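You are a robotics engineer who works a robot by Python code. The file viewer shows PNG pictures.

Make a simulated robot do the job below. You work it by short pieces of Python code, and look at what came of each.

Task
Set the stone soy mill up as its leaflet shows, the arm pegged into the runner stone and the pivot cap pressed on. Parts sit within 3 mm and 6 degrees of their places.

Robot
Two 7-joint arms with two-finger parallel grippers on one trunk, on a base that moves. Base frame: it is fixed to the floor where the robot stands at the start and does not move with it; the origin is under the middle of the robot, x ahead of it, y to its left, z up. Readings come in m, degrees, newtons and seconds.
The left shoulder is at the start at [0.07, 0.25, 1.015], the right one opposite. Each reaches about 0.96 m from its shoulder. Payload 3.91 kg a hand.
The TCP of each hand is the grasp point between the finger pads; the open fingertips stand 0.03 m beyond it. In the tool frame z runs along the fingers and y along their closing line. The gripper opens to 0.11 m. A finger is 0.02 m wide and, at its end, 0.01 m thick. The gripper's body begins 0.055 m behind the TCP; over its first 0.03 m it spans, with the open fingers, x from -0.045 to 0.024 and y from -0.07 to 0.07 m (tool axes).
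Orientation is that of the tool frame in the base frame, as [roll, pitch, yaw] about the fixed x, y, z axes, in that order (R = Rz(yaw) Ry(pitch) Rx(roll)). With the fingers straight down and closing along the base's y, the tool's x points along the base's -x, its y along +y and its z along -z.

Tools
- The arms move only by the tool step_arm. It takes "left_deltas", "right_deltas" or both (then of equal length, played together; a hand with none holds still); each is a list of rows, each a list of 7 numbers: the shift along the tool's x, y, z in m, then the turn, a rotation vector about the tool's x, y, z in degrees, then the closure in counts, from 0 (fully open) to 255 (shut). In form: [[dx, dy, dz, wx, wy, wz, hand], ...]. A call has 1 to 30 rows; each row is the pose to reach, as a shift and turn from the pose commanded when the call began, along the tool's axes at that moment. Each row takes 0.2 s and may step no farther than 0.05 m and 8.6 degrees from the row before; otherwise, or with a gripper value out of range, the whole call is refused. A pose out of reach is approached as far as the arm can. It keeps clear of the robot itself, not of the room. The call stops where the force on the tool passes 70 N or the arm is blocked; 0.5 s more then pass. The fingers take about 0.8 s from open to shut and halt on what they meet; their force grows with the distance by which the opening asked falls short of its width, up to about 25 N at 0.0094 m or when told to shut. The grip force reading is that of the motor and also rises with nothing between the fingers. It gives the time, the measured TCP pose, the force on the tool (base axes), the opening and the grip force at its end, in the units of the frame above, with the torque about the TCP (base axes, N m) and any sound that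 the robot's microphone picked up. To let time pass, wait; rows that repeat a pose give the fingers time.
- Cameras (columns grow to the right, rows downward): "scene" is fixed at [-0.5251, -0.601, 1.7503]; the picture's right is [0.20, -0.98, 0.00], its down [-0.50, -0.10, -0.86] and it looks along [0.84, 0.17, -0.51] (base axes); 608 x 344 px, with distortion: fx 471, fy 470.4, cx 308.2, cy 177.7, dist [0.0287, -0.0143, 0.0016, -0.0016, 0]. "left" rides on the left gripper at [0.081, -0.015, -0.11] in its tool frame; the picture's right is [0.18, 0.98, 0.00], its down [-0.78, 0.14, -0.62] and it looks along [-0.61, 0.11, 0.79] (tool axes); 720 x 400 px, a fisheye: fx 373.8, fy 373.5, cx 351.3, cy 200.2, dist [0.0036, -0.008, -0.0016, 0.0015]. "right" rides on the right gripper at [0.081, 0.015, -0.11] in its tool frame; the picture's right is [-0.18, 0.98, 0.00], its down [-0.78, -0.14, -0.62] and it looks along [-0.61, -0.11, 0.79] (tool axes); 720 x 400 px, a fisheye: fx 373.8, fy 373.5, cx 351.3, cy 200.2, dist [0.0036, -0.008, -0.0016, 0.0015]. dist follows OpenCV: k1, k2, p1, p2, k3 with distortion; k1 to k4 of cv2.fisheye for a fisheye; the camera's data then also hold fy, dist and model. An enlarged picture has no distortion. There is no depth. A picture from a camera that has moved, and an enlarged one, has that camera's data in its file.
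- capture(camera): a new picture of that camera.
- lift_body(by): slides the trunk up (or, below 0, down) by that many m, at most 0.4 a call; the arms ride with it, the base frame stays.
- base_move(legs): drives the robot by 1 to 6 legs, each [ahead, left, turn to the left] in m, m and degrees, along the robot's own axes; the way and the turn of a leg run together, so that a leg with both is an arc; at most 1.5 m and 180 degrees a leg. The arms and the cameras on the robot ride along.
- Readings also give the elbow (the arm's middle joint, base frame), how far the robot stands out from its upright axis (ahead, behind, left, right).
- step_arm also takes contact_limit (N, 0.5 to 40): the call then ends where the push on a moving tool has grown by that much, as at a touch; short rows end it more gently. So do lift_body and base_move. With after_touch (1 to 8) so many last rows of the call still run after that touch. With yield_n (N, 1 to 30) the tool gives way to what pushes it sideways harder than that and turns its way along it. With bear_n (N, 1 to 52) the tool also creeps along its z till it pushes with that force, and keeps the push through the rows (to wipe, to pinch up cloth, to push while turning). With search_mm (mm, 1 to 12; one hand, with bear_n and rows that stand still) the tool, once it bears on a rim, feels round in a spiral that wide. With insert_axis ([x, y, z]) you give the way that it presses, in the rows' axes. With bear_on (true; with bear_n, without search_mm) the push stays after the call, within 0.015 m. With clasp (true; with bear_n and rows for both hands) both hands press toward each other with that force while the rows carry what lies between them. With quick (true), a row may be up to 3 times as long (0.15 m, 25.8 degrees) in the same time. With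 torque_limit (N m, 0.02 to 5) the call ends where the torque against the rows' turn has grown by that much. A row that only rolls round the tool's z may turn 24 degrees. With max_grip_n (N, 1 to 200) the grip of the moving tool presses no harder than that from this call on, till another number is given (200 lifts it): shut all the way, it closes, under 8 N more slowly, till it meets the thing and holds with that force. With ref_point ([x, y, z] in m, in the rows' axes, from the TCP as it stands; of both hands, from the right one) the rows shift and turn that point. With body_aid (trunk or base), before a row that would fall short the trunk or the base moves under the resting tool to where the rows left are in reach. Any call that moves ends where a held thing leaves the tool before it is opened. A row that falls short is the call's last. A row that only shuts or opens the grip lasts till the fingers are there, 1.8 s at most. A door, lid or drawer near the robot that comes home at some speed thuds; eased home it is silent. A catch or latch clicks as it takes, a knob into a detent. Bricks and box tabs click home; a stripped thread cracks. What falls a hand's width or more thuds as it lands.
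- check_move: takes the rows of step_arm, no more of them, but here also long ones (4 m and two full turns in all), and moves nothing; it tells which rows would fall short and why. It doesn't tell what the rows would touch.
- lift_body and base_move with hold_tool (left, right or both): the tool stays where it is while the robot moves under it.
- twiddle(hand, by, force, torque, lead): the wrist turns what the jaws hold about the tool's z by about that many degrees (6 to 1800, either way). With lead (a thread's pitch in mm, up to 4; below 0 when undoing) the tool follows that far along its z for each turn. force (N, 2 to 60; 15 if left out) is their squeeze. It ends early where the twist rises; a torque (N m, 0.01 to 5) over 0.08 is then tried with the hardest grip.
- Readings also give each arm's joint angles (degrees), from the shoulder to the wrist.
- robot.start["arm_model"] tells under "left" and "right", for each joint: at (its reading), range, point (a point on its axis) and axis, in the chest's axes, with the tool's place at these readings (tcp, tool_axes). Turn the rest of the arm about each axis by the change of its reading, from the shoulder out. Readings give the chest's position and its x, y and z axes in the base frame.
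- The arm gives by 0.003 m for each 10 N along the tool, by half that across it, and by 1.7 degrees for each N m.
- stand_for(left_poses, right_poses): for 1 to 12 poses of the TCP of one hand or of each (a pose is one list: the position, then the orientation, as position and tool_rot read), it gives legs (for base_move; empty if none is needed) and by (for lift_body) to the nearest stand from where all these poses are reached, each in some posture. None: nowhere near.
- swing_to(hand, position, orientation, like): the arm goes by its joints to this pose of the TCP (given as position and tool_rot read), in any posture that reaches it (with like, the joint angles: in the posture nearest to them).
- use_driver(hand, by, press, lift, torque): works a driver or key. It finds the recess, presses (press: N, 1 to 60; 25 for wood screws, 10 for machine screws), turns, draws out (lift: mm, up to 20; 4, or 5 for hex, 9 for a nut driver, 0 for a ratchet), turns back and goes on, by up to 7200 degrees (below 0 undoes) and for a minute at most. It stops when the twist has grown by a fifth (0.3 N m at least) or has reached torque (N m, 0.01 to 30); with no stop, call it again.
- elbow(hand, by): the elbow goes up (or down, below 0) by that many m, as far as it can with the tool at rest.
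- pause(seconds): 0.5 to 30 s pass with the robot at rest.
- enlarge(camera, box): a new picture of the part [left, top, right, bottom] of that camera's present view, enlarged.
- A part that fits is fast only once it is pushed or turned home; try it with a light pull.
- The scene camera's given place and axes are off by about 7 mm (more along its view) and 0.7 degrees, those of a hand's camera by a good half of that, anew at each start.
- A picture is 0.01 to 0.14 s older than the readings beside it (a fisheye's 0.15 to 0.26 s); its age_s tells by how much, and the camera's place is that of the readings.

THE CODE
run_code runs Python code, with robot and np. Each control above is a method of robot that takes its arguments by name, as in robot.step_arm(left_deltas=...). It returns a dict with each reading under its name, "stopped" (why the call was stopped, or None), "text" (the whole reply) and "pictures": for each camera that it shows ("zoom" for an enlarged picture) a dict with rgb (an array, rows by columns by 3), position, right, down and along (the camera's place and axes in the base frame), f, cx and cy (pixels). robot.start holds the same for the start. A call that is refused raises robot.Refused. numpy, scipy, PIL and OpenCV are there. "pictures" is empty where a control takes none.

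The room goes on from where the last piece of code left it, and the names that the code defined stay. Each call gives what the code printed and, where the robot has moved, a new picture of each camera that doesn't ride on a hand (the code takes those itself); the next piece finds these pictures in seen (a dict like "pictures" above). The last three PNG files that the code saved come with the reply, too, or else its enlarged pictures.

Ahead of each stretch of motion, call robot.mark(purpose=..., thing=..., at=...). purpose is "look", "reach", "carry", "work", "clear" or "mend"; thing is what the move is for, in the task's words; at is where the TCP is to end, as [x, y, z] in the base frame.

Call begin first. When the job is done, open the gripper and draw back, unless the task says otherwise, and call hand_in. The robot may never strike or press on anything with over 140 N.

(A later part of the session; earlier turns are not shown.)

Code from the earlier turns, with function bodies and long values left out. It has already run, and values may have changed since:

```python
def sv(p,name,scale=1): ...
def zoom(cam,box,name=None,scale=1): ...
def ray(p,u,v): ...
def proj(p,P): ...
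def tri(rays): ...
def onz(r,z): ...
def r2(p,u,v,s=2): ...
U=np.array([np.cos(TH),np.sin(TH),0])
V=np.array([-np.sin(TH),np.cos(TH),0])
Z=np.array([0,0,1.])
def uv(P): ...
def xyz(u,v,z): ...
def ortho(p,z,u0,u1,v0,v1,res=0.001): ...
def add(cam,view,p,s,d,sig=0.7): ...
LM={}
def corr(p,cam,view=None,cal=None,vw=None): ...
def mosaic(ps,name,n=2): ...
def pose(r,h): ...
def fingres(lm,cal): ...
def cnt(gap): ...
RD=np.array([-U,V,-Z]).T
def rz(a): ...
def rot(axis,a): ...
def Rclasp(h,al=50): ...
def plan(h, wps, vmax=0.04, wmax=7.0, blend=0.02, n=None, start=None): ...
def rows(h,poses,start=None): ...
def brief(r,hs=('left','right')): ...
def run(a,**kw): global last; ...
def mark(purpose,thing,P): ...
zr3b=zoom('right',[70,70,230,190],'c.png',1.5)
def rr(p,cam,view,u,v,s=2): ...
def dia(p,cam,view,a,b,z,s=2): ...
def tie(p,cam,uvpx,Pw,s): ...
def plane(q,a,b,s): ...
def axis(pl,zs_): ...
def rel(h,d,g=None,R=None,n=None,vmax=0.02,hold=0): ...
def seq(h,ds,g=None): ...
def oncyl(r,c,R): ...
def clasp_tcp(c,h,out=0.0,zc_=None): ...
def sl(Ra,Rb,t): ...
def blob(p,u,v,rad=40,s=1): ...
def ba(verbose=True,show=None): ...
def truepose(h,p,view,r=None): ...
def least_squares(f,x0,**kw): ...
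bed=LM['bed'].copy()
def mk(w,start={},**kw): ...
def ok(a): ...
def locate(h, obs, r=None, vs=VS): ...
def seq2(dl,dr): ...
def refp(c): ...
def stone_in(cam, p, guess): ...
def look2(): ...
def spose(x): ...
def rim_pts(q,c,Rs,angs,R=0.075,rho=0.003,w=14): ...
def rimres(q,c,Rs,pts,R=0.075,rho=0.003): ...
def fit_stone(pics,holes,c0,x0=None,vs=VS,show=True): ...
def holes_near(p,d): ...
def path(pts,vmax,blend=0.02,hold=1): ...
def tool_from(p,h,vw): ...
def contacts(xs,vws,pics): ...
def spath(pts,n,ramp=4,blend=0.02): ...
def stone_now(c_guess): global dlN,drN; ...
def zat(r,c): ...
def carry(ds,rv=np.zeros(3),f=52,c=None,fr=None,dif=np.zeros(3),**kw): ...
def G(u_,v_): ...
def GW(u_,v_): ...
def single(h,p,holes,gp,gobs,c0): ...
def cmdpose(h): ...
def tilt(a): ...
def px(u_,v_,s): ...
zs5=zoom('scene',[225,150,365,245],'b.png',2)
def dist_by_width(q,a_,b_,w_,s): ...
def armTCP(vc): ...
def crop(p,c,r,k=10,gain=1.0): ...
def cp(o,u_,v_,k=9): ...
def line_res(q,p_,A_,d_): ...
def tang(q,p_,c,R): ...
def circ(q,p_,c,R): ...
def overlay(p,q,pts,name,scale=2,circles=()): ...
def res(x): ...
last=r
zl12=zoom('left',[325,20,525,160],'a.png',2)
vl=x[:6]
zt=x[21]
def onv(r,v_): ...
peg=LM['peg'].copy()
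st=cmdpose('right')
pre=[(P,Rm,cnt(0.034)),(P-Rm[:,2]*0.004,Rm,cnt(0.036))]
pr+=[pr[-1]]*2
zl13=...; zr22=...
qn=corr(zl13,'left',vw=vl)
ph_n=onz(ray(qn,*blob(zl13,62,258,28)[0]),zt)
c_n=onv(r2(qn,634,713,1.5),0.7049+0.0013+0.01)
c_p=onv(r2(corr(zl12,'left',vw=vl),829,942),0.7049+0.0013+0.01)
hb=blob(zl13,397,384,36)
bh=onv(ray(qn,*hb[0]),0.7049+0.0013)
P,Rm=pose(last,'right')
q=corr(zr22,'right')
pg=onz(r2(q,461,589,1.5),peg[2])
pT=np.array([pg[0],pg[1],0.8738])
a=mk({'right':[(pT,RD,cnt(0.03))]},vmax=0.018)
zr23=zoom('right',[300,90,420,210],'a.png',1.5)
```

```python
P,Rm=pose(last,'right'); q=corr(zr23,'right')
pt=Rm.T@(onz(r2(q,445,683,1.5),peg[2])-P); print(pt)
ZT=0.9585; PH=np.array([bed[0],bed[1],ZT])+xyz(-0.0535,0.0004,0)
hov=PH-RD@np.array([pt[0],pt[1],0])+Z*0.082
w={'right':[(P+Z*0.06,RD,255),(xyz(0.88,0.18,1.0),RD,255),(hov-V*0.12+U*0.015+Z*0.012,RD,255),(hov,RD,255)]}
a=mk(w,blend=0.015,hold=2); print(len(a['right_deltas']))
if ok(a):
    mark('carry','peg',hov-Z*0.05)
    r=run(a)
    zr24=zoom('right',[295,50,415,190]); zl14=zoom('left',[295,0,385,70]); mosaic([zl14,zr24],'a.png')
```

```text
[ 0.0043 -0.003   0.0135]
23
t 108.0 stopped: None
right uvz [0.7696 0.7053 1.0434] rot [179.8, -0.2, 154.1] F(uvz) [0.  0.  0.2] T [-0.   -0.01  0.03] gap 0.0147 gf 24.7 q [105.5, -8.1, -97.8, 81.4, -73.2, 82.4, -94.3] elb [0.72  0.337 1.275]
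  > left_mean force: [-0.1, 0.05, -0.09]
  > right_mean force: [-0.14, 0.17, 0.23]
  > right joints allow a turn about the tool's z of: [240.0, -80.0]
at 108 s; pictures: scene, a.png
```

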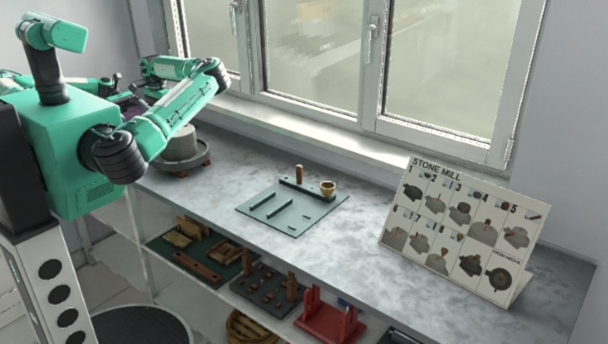

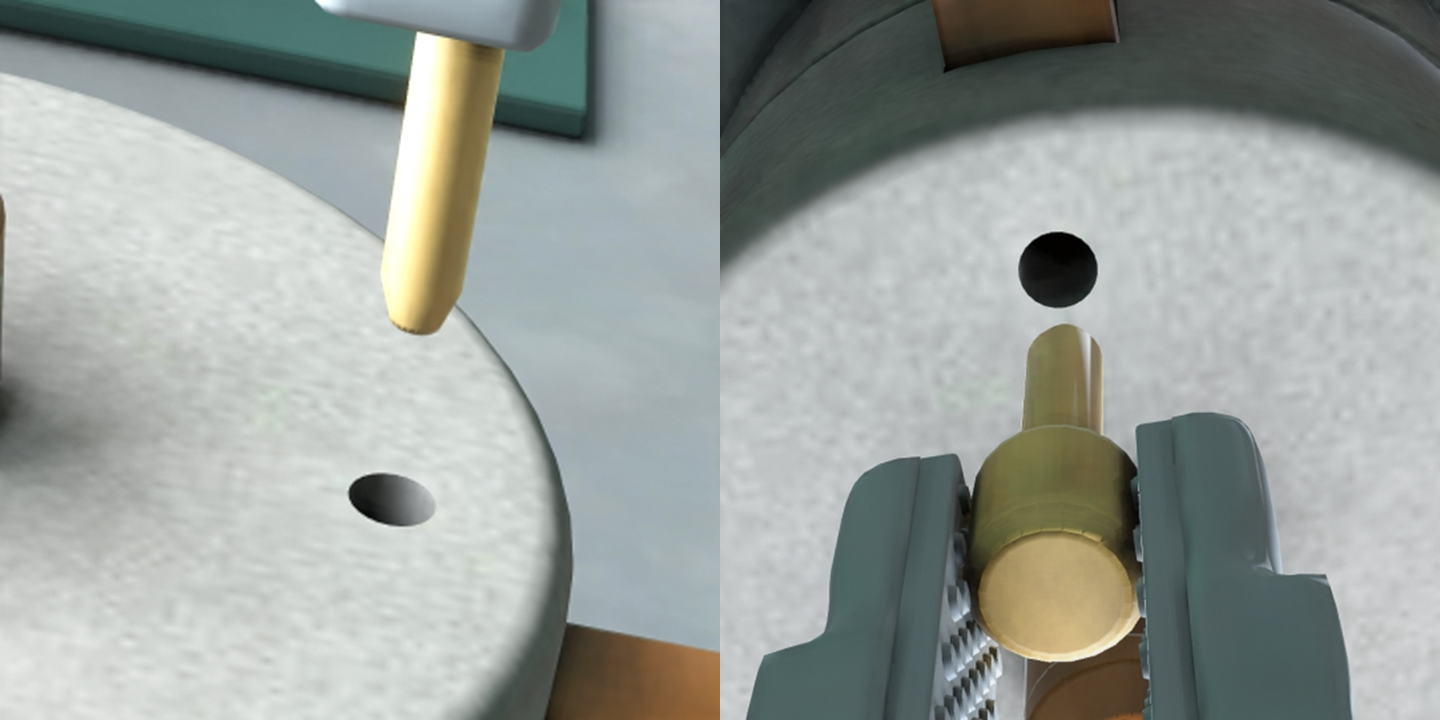

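```python
bl=blob(zl14,392,499,52)[0]; br=blob(zr24,338,269,50)[0]; print(bl,br)
ql,el=tie(zl14,'left',bl,PH,1); qr,er=tie(zr24,'right',br,PH,1); print(uv(el),uv(er))
pl=[plane(ql,(422.5,275),(459,45),1),plane(qr,(1065.5-720,358),(1063.5-720,425),1)]
for Pz in axis(pl,[0.98,1.01]): print('axis',uv(Pz-PH*[1,1,0]))
pl=[plane(ql,(422.5,275),(459,45),1),plane(qr,(1065.5-720,358),(1057-720,595),1)]
for Pz in axis(pl,[0.98,1.01]): print('axis2',uv(Pz-PH*[1,1,0]))
print('tip',uv(zat(r2(ql,415,321,1),PH)-PH))
```

```text
(391.7166442871094, 499.4797058105469) (337.5375061035156, 269.4707336425781)
[ 0.0001 -0.0002  0.0003] [-0.0006  0.0009 -0.0003]
axis [0.0006 0.0009 0.98  ]
axis [0.0006 0.0006 1.01  ]
axis2 [0.0006 0.0009 0.98  ]
axis2 [0.0006 0.0005 1.01  ]
tip [ 0.0006 -0.      0.0189]
at 108 s; pictures: none, as the robot has not moved
```

```python
r=run(rel('right',xyz(-0.001,-0.0009,-0.0145),n=3,hold=2))
zr24=zoom('right',[295,50,415,190]); zl14=zoom('left',[295,0,385,70]); mosaic([zl14,zr24],'a.png')
```

```text
t 109.1 stopped: None
right uvz [0.7679 0.7068 1.0293] rot [179.8, -0.1, 154.1] F(uvz) [-0.1  0.6  0. ] T [ 0.01  0.   -0.01] gap 0.0147 gf 25.3 q [104.4, -8.3, -98.7, 81.7, -74.2, 81.3, -93.9] elb [0.721 0.336 1.273]
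  > left_mean force: [0.3, -0.06, 0.1]
  > right_mean force: [0.45, 0.04, 0.4]
  > right joints allow a turn about the tool's z of: [240.0, -80.0]
at 109 s; pictures: scene, a.png
```

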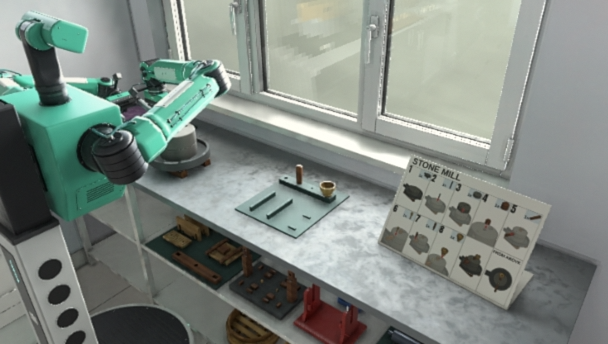

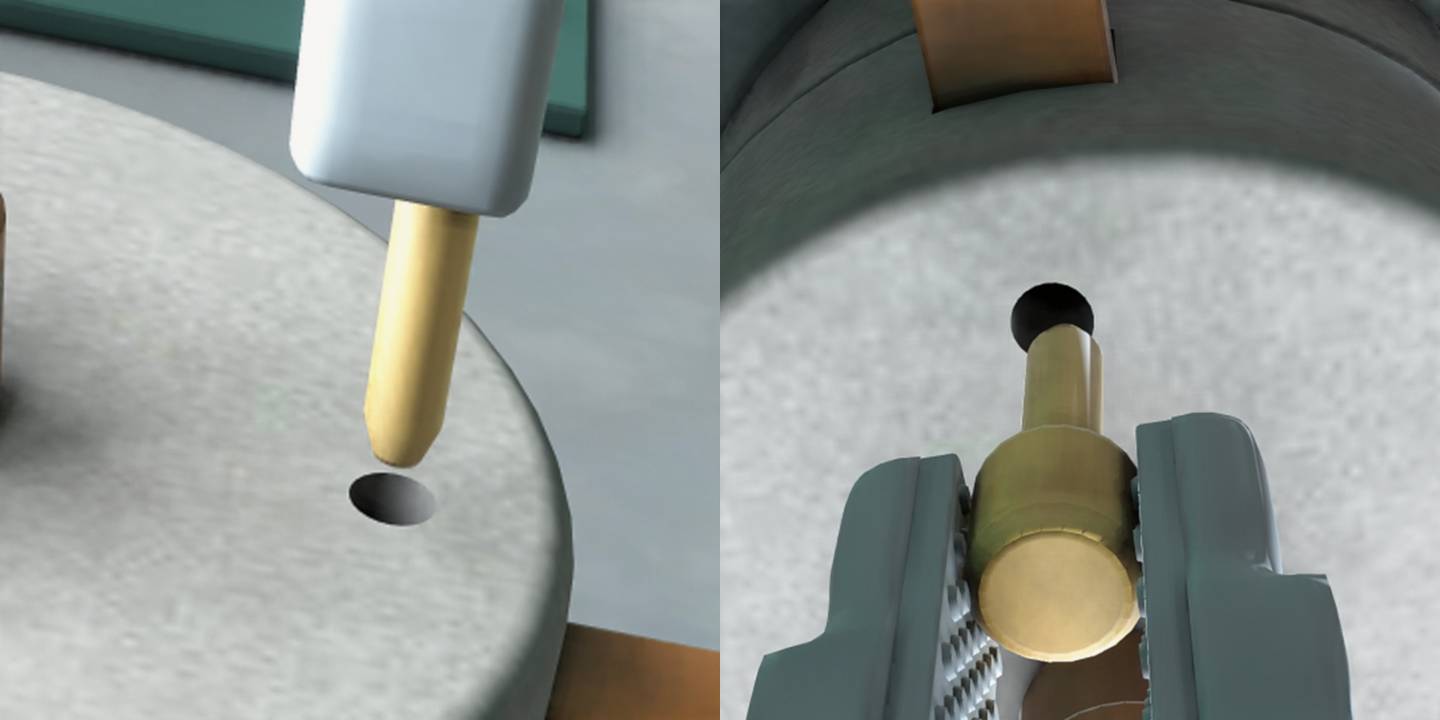

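```python
ql,el=tie(zl14,'left',(392,499),PH,1); qr,er=tie(zr24,'right',(1052-720,321),PH,1)
pl=[plane(ql,(404.5,415),(437,210),1),plane(qr,(1065.5-720,358),(1057-720,595),1)]
o_=axis(pl,[0.965])[0]-PH; print('axis',uv(o_)); o_[2]=0
c=-o_-0.0006*U-0.0002*V
ds=[c-Z*0.001,c-Z*0.003]+[c-Z*z_ for z_ in np.arange(0.006,0.047,0.003)]
r=run(seq('right',ds),contact_limit=8)
zr24=zoom('right',[295,50,415,190]); zl14=zoom('left',[295,0,385,70]); mosaic([zl14,zr24],'a.png')
```

```text
axis [0.0002 0.0015 0.0065]
t 111.9 stopped: stopped in row 11 (right hand): the force on the tool changed by as much as was asked; the commanded pose now lies on the row's line, as far along as the tool got
right uvz [0.7689 0.7058 1.0056] rot [179.6, -0.1, 154.1] F(uvz) [0.1 0.7 1.1] T [-0.    0.01 -0.01] gap 0.0147 gf 25.3 q [102.6, -8.2, -100.1, 82.1, -75.8, 79.6, -93.5] elb [0.725 0.337 1.257]
  > right joints allow a turn about the tool's z of: [260.0, -80.0]
  > stopped in row 11 (right hand): the force on the tool changed by as much as was asked; the commanded pose now lies on the row's line, as far along as the tool got
at 112 s; pictures: scene, a.png
```

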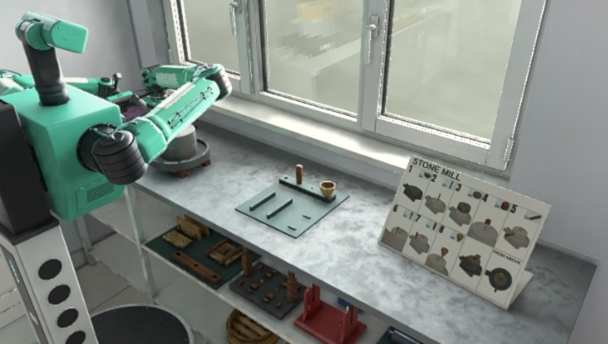

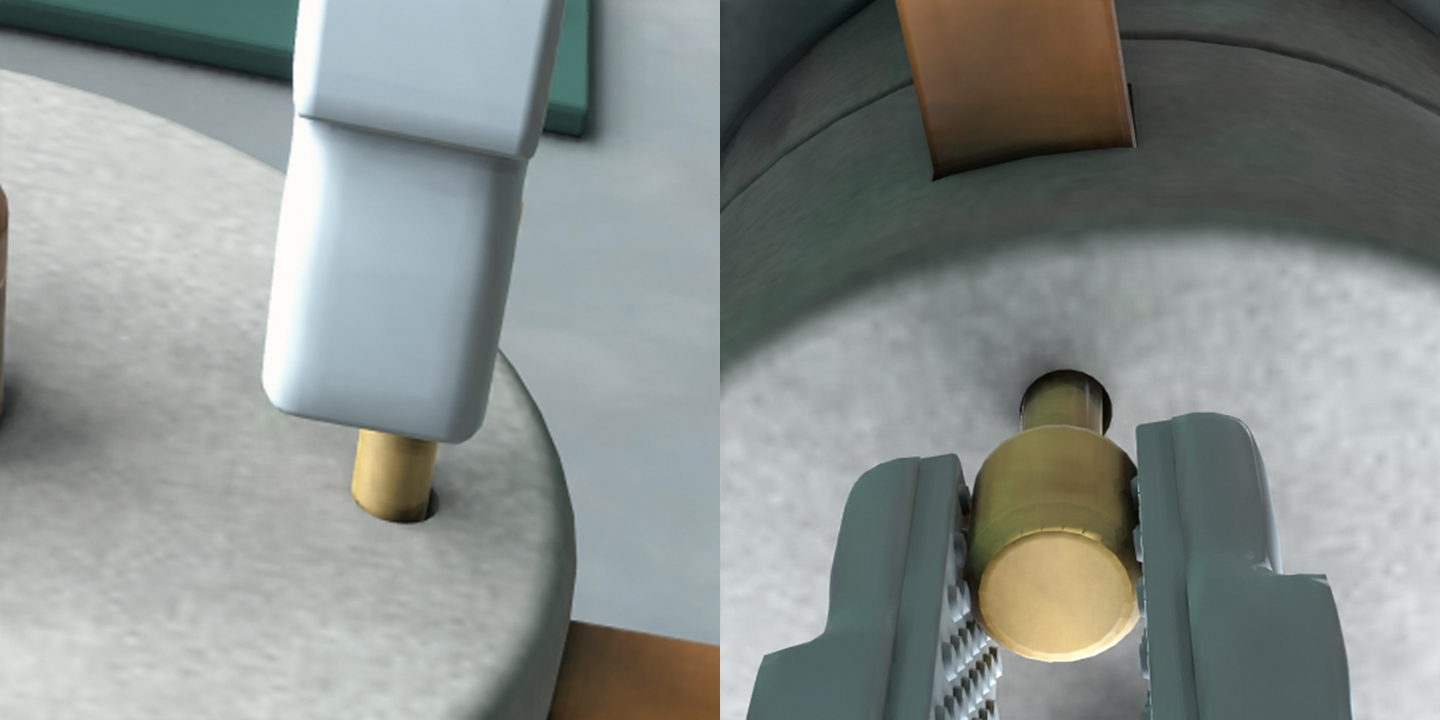

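```python
c=xyz(-0.0017,0.0005,0)
ds=[c*0.7+Z*0.001,c+Z*0.0005]+[c-Z*z_ for z_ in np.arange(0.002,0.0225,0.0025)]
mark('work','peg',pose(last,'right')[0]-Z*0.017)
r=run(seq('right',ds),contact_limit=10)
zr24=zoom('right',[295,50,415,190]); zl14=zoom('left',[295,0,385,70]); mosaic([zl14,zr24],'a.png')
zl13=zoom('left',[325,20,525,160],'b.png',1.5)
```

```text
t 114.7 stopped: stopped in row 11 (right hand): the force on the tool changed by as much as was asked; the commanded pose now lies on the row's line, as far along as the tool got
right uvz [0.7666 0.7051 0.9902] rot [-180.0, 0.4, 154.0] F(uvz) [4.5 0.4 0.7] T [-0.   -0.16  0.01] gap 0.0146 gf 25.1 q [101.7, -8.6, -101.3, 82.8, -77.4, 78.6, -92.4] elb [0.726 0.341 1.251]
  > right joints allow a turn about the tool's z of: [260.0, -80.0]
  > stopped in row 11 (right hand): the force on the tool changed by as much as was asked; the commanded pose now lies on the row's line, as far along as the tool got
at 115 s; pictures: scene, a.png, b.png
```

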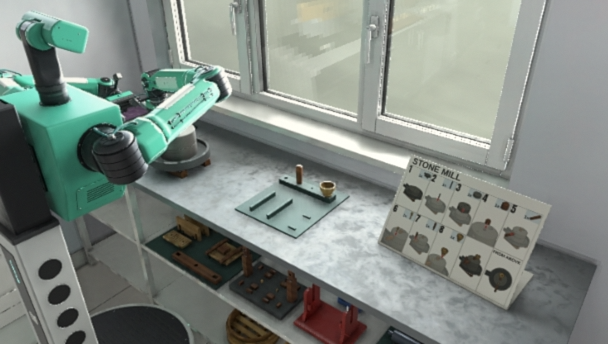

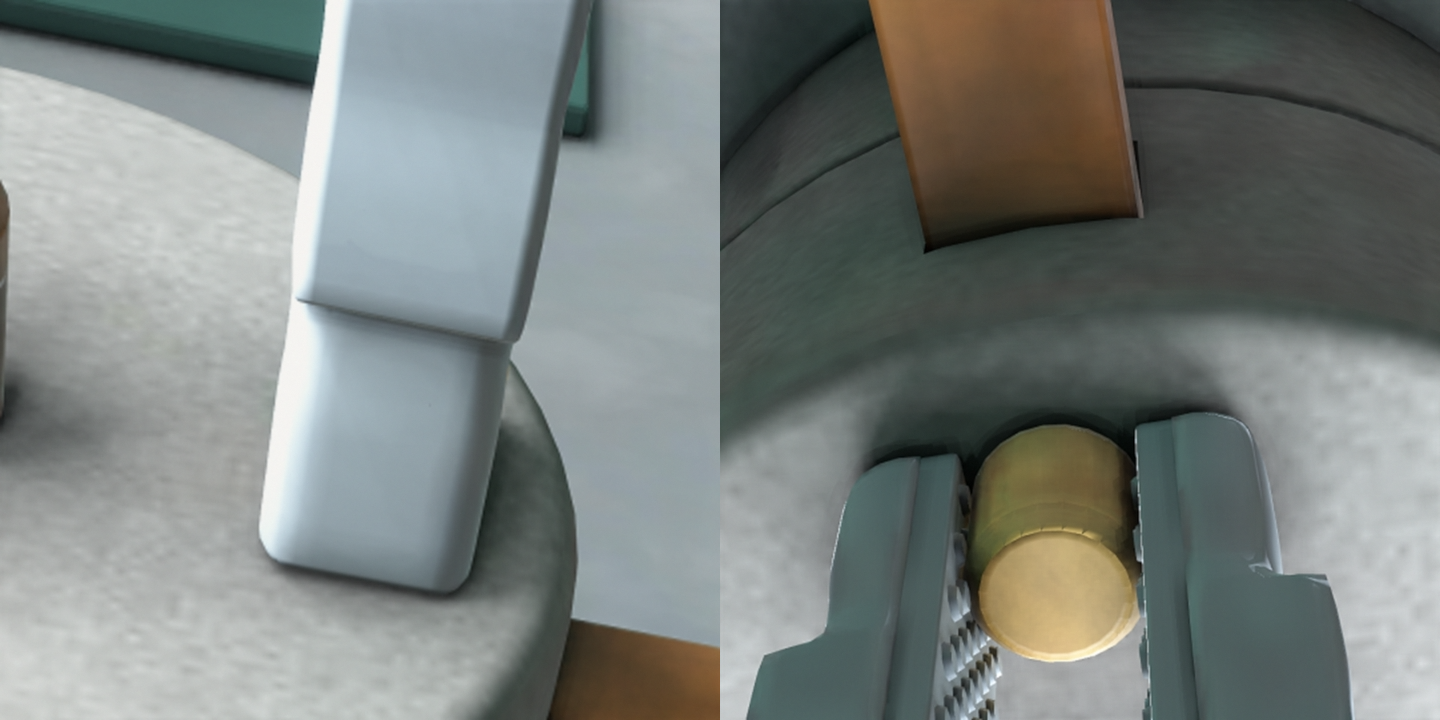

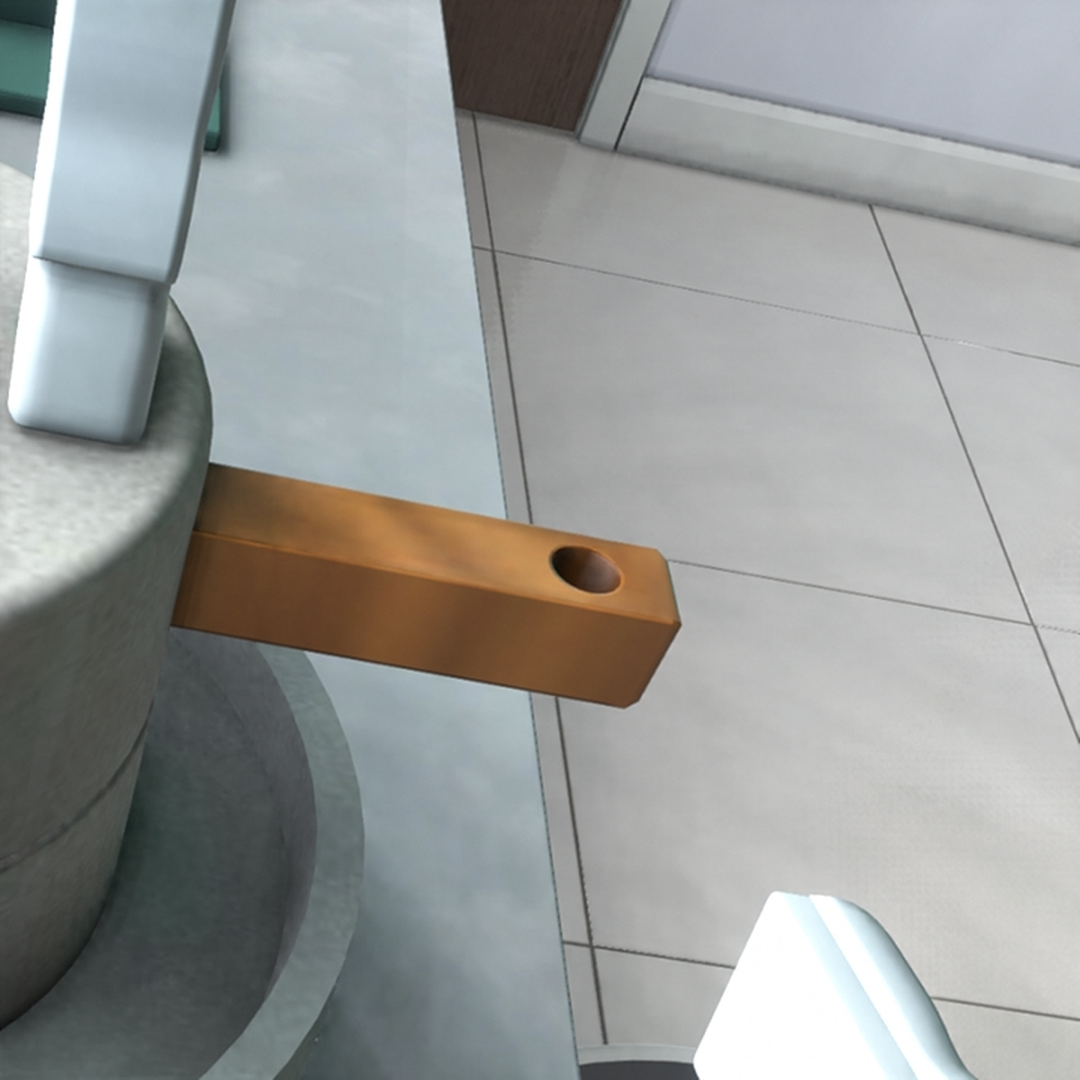

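```python
r=run(seq('right',[xyz(0.0003,0,0)]*4),bear_n=12)
mark('clear','peg',pose(last,'right')[0]+Z*0.035)
P,Rm=pose(last,'right')
g=cnt(0.036)
a={'right_deltas':[[0,0,0,0,0,0,g]]+[[float(v) for v in np.r_[Rm.T@(Z*z_),0,0,0,g]] for z_ in(0.008,0.024,0.038,0.042,0.042)]}
r=run(a)
zr24=zoom('right',[295,50,415,190]); zl14=zoom('left',[295,0,385,70]); mosaic([zl14,zr24],'a.png')
zl11c=zoom('left',[190,0,380,180],'b.png',2)
```

```text
t 115.7 stopped: None
right uvz [0.7669 0.7052 0.9901] rot [-180.0, 0.0, 153.9] F(uvz) [ 5.9 -0.2 12.1] T [-0.11 -0.04  0.01] gap 0.0146 gf 24.8 q [101.5, -8.7, -101.2, 82.3, -77.0, 78.8, -92.8] elb [0.729 0.34  1.247]
  > left_mean force: [-0.11, -0.01, 0.05]
  > right_mean force: [4.8, -1.66, 11.17]
  > right joints allow a turn about the tool's z of: [260.0, -80.0]
t 117.8 stopped: None
right uvz [0.7645 0.7068 1.0268] rot [-179.9, -0.1, 153.9] F(uvz) [-0.  -0.4 -0.4] T [-0.02  0.02  0.  ] gap 0.0355 gf 0.1 q [104.0, -8.4, -98.5, 82.0, -74.8, 81.7, -93.1] elb [0.72  0.339 1.265]
  > right joints allow a turn about the tool's z of: [250.0, -80.0]
at 118 s; pictures: scene, a.png, b.png
```

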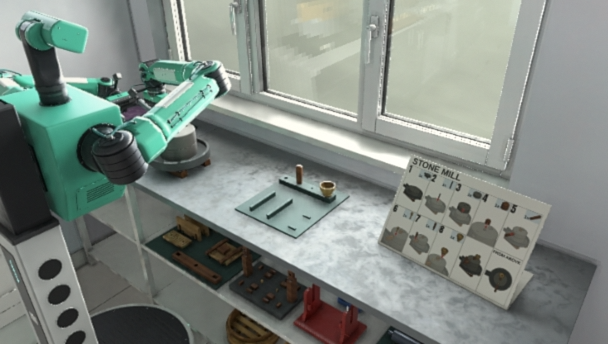

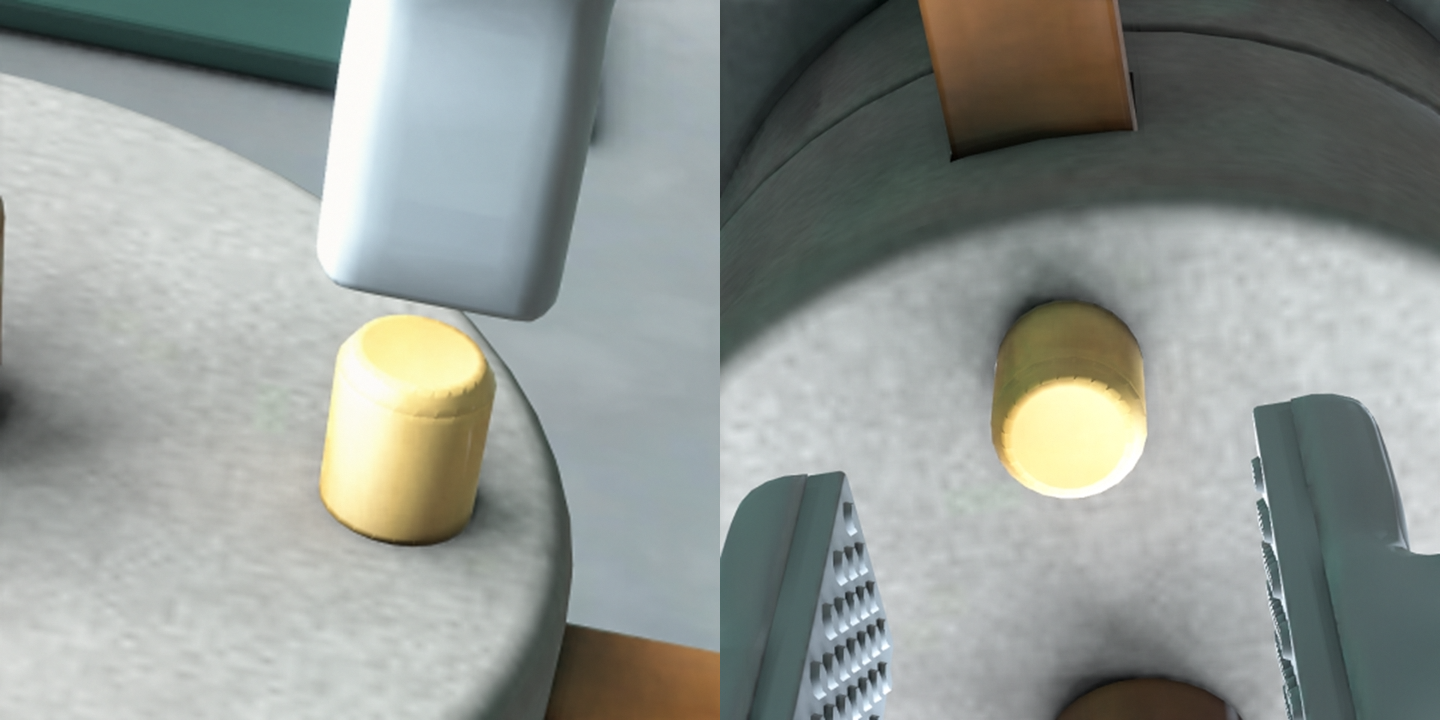

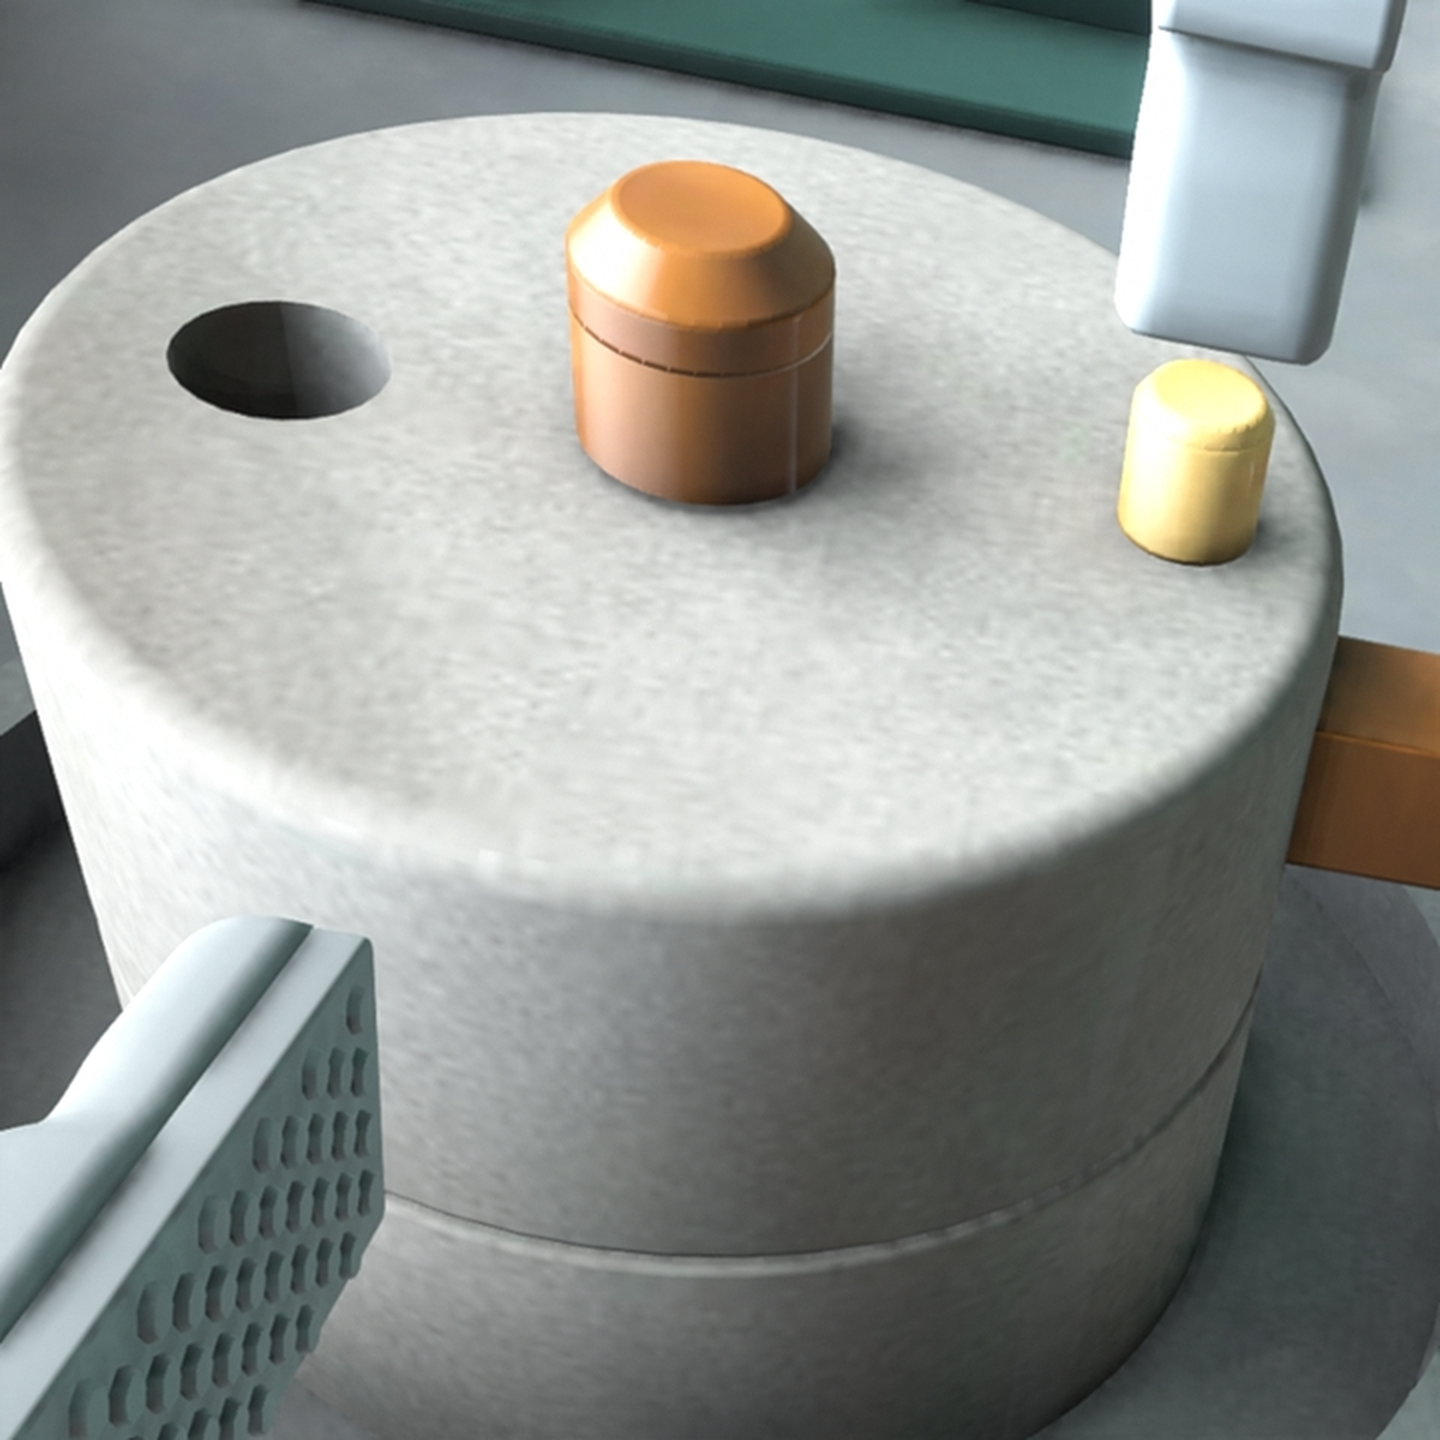

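```python
hd=LM['hand'].copy(); hT=np.array([hd[0],hd[1],0.889])
P,Rm=pose(last,'right')
w={'right':[(P-V*0.08+Z*0.015,RD,cnt(0.04)),(hT+Z*0.085+V*0.04-U*0.015,RD,cnt(0.044)),(hT+Z*0.055,RD,cnt(0.044))]}
a=mk(w,blend=0.015,hold=2)
if ok(a):
    mark('reach','handle',hT)
    r=run(a)
    zr25=zoom('right',[280,50,440,210],'a.png',1.5); print((proj(corr(zr25,'right'),hd)+.5)*1.5-.5)
    zl15=zoom('left',[325,20,525,160],'b.png',1.5)
```

```text
t 121.9 stopped: None
right uvz [0.9639 0.1875 0.9417] rot [-179.9, 0.0, 154.2] F(uvz) [ 0.8 -0.2  0.2] T [ 0.01 -0.   -0.02] gap 0.0434 gf 0.1 q [95.7, 41.8, -105.7, 76.7, -83.2, 79.2, -147.9] elb [0.64 0.01 1.2 ]
  > left_mean force: [0.19, 0.0, 0.08]
  > right_mean force: [0.05, 0.18, -0.08]
  > right joints allow a turn about the tool's z of: [330.0, -20.0]
[533.28  656.942]
at 122 s; pictures: scene, a.png, b.png
```

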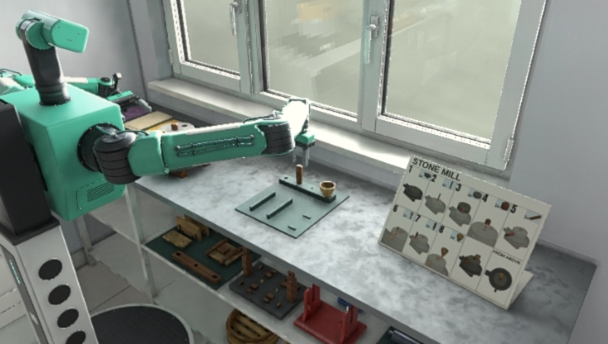

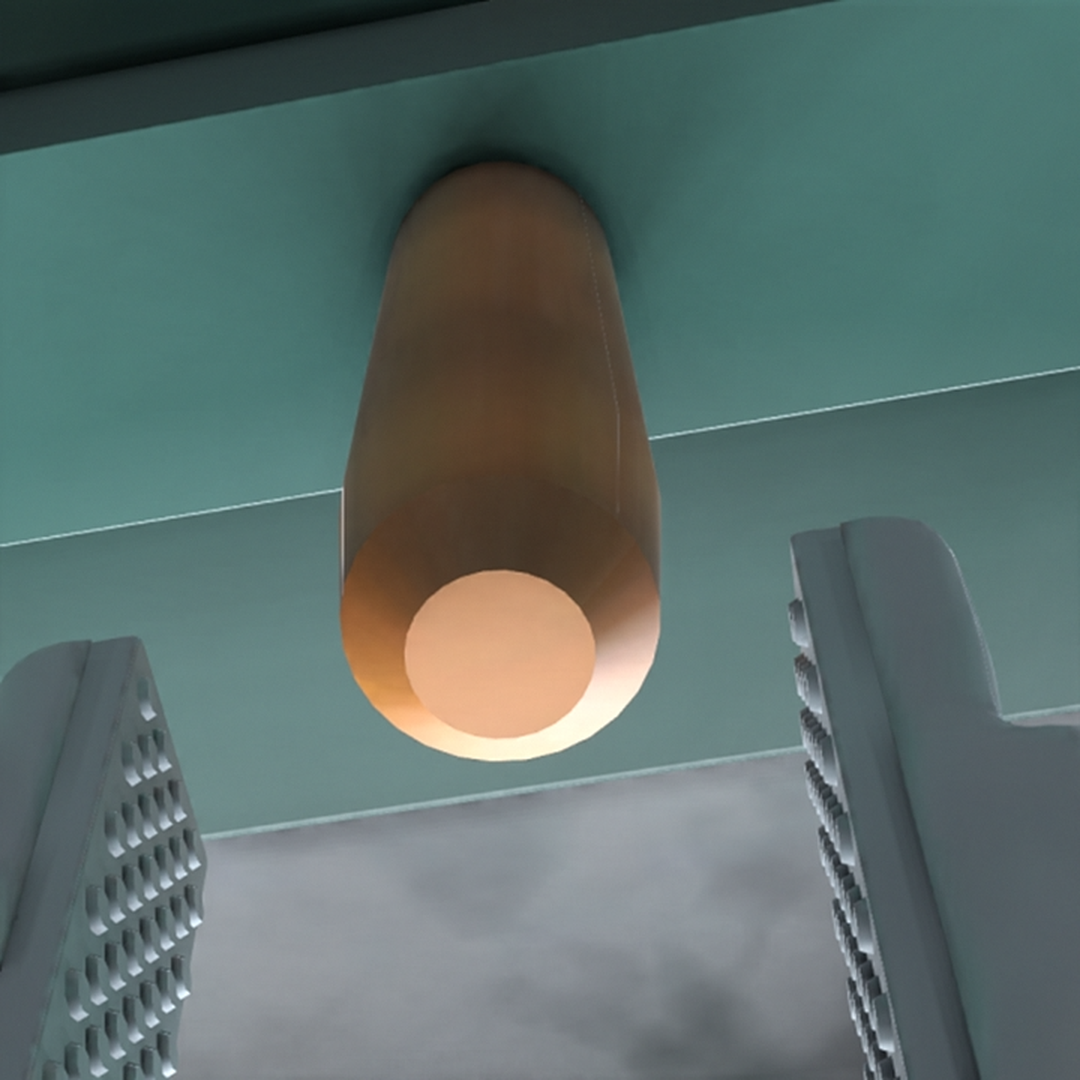

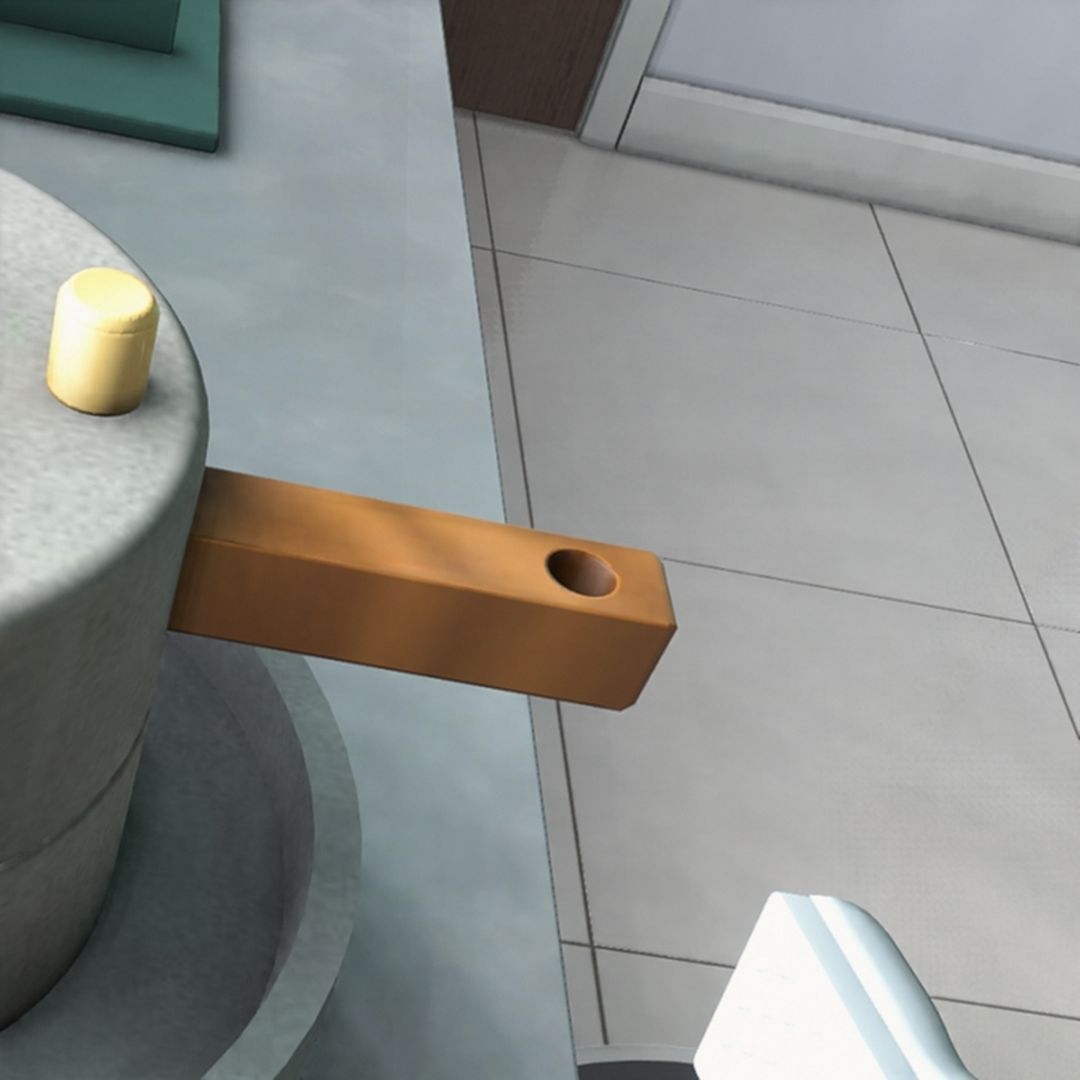

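```python
P,Rm=pose(last,'right'); q=corr(zr25,'right')
hg=onz(r2(q,500,654,1.5),hd[2]); print(uv(hg),Rm.T@(hg-P))
hT=np.array([hg[0],hg[1],0.889])+0.0005*V-0.0005*U
a=mk({'right':[(hT,RD,cnt(0.04))]},vmax=0.022)
a['right_deltas']+=[a['right_deltas'][-1][:6]+[255]]
r=run(a); zr26=zoom('right',[280,60,440,240],'a.png',1.5)
```

```text
[0.9628 0.187  0.906 ] [ 0.0011 -0.0005  0.0357]
t 123.8 stopped: None
right uvz [0.9637 0.1873 0.8911] rot [179.9, 0.0, 153.6] F(uvz) [ 0.4 -0.2  0.1] T [-0.02  0.01  0.01] gap 0.0245 gf 24.8 q [92.0, 40.9, -107.9, 75.2, -84.1, 74.2, -147.8] elb [0.644 0.018 1.183]
  > right joints allow a turn about the tool's z of: [320.0, -20.0]
at 124 s; pictures: scene, a.png
```

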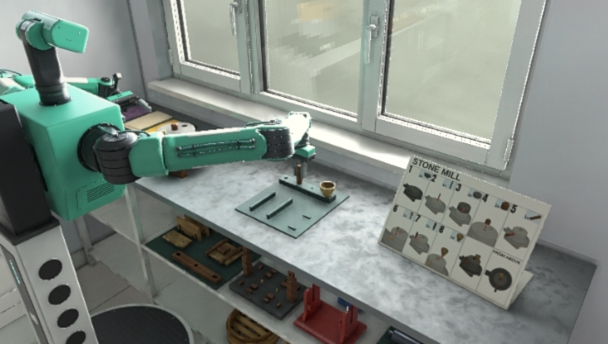

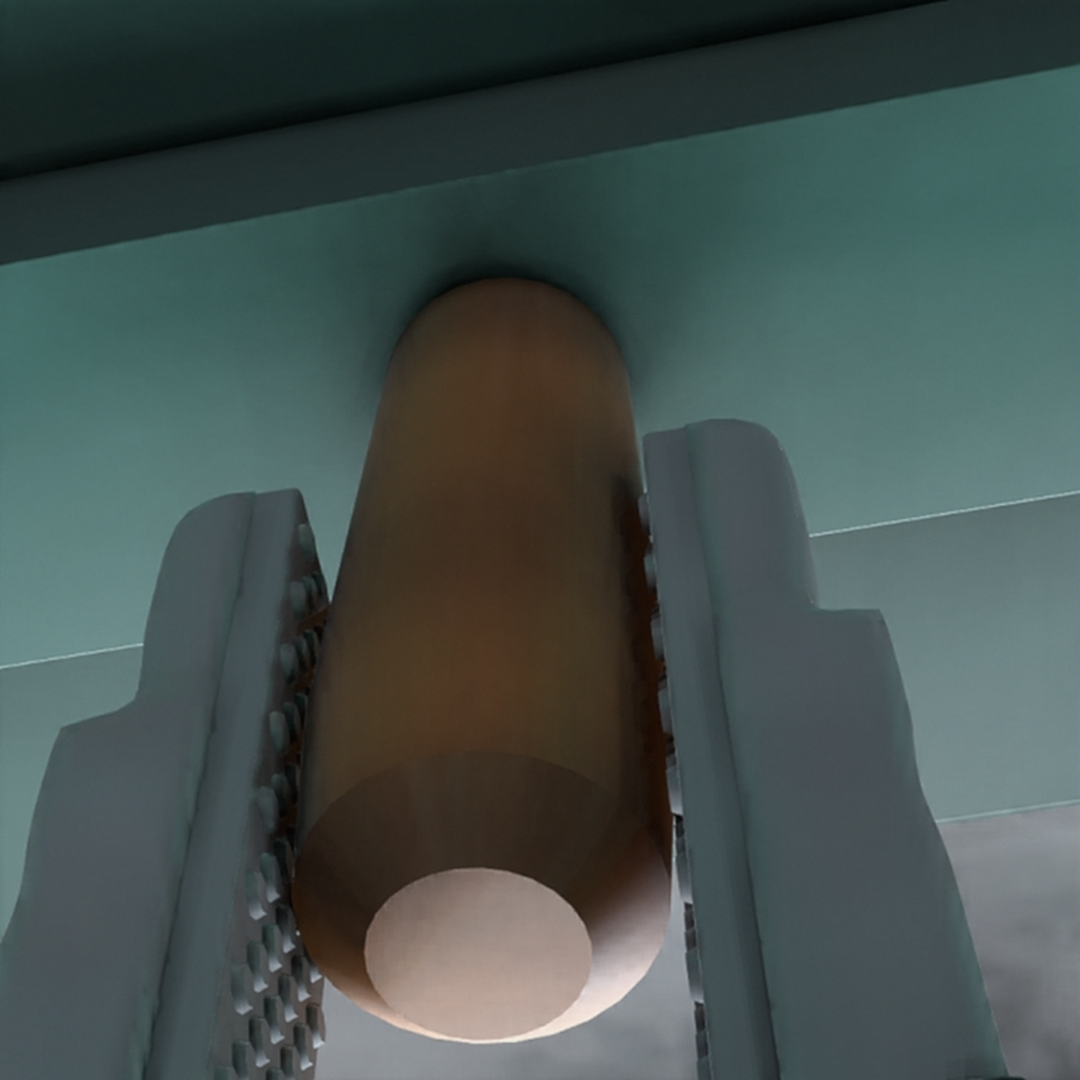

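```python
P,Rm=pose(last,'right'); q=corr(zr26,'right')
ht=Rm.T@(onz(r2(q,478,953,1.5),hd[2])-P); print(ht)
hb=blob(zl15,388,381,36); AH=onv(ray(corr(zl15,'left',vw=vl),*hb[0]),0.7049+0.0013); print(hb,uv(AH-bed))
hov=AH-RD@np.array([ht[0],ht[1],0])+Z*0.098
w={'right':[(P+Z*0.055,RD,255),(xyz(0.86,0.30,1.01),RD,255),(hov-V*0.12+U*0.02+Z*0.01,RD,255),(hov,RD,255)]}
a=mk(w,blend=0.015,hold=2); print(len(a['right_deltas']))
if ok(a):
    mark('carry','handle',hov-Z*0.036)
    r=run(a)
    zr27=zoom('right',[290,20,420,160]); zl16=zoom('left',[385,10,495,120]); mosaic([zl16,zr27],'a.png')
```

```text
[-0.0002 -0.0009 -0.0149]
((387.2049865722656, 381.4389953613281), (27.7, 49.3), 0.007) [-0.1418  0.0013  0.0365]
21
t 128.4 stopped: None
right uvz [0.6741 0.7072 1.0409] rot [179.8, 0.0, 154.2] F(uvz) [-1.  -0.5 -0.5] T [0.   0.07 0.  ] gap 0.0245 gf 25.1 q [107.6, -8.7, -96.3, 95.2, -73.4, 79.7, -80.1] elb [0.716 0.342 1.293]
  > left_mean force: [-0.17, -0.43, 0.06]
  > right_mean force: [0.24, 0.11, -0.06]
  > right joints allow a turn about the tool's z of: [200.0, -90.0]
at 128 s; pictures: scene, a.png
```

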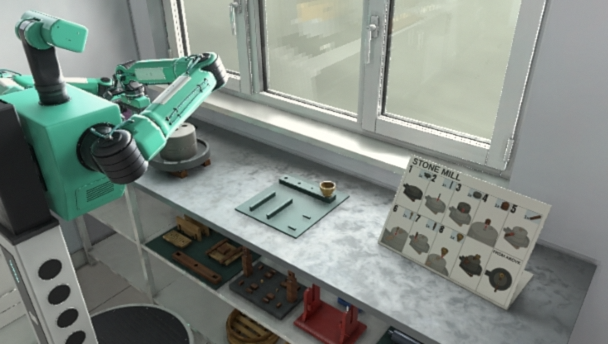

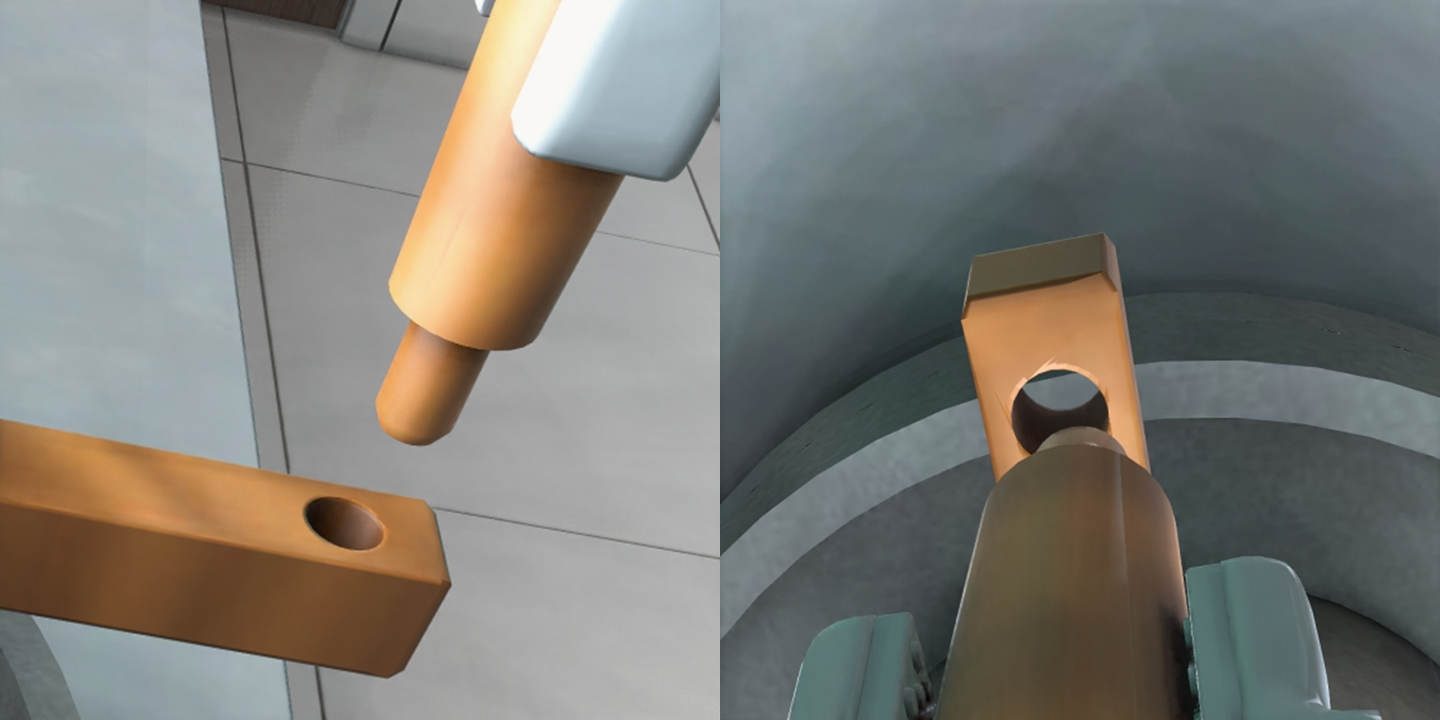

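```python
T,e=tri([r2(corr(zl16,'left',vw=vl),344,523,1),r2(corr(zr27,'right'),1060-720,416,1)]); print(uv(T-bed),e)
ql,el=tie(zl16,'left',(344,523),AH,1); qr,er=tie(zr27,'right',(1060-720,416),AH,1); print(uv(el),uv(er))
def midplane(q,l1,l2,r1,r2_):
    o,n1=plane(q,l1,l2,1); _,n2=plane(q,r1,r2_,1)
    if n1@n2<0: n2=-n2
    n=n1+n2; return o,n/np.linalg.norm(n)
pL=midplane(ql,(390,278),(440,150),(540,333),(622,178)); pLs=midplane(ql,(378,395),(409,324),(452,428),(489,352))
pR=midplane(qr,(985-720,512),(938-720,700),(1176-720,505),(1186-720,600))
pR2=plane(qr,(1082-720,462),(1080-720,525),1)
for nm,pl in(('body',[pL,pR]),('spigot',[pLs,pR2])):
    for Pz in axis(pl,[0.96,1.0]): print(nm,uv(Pz-AH*[1,1,0]))
print('tip',uv(zat(r2(ql,410,425,1),AH)-AH))
c,_=tri([r2(ql,462,308,1),r2(qr,1080-720,530,1)]); print('shoulder',uv(c-AH),_)
P,Rm=pose(last,'right'); print('by reading',uv(P+Rm@ht-AH))
```

```text
[-0.1426  0.0006  0.0356] [0.2, 0.2]
[ 0.0001 -0.0005  0.0006] [0.0012 0.0005 0.0004]
body [-0.0015  0.0036  0.96  ]
body [-0.0016  0.0022  1.    ]
spigot [-0.0015  0.0031  0.96  ]
spigot [-0.0015  0.0024  1.    ]
tip [-0.0025  0.001   0.0188]
shoulder [-0.0016  0.0027  0.0384] [0.2, 0.2]
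by reading [-0.0031  0.      0.1146]
at 128 s; pictures: none, as the robot has not moved
```

```python
P,Rm=pose(last,'right')
r=run(rel('right',xyz(0.0013,-0.0016,-0.0135),R=rot(U,-1.5)@Rm,n=3,hold=2))
zr27=zoom('right',[290,20,420,160]); zl16=zoom('left',[385,10,495,120]); mosaic([zl16,zr27],'a.png')
```

```text
t 129.5 stopped: None
right uvz [0.6753 0.7052 1.0258] rot [-178.8, -0.1, 154.0] F(uvz) [ 0.5 -0.2 -0.5] T [ 0.01  0.05 -0.01] gap 0.0245 gf 25.0 q [106.7, -9.3, -97.7, 94.9, -74.2, 79.6, -80.1] elb [0.714 0.346 1.287]
  > left_mean force: [0.04, -0.29, -0.08]
  > right_mean force: [0.35, -0.01, -0.22]
  > right joints allow a turn about the tool's z of: [200.0, -90.0]
at 130 s; pictures: scene, a.png
```

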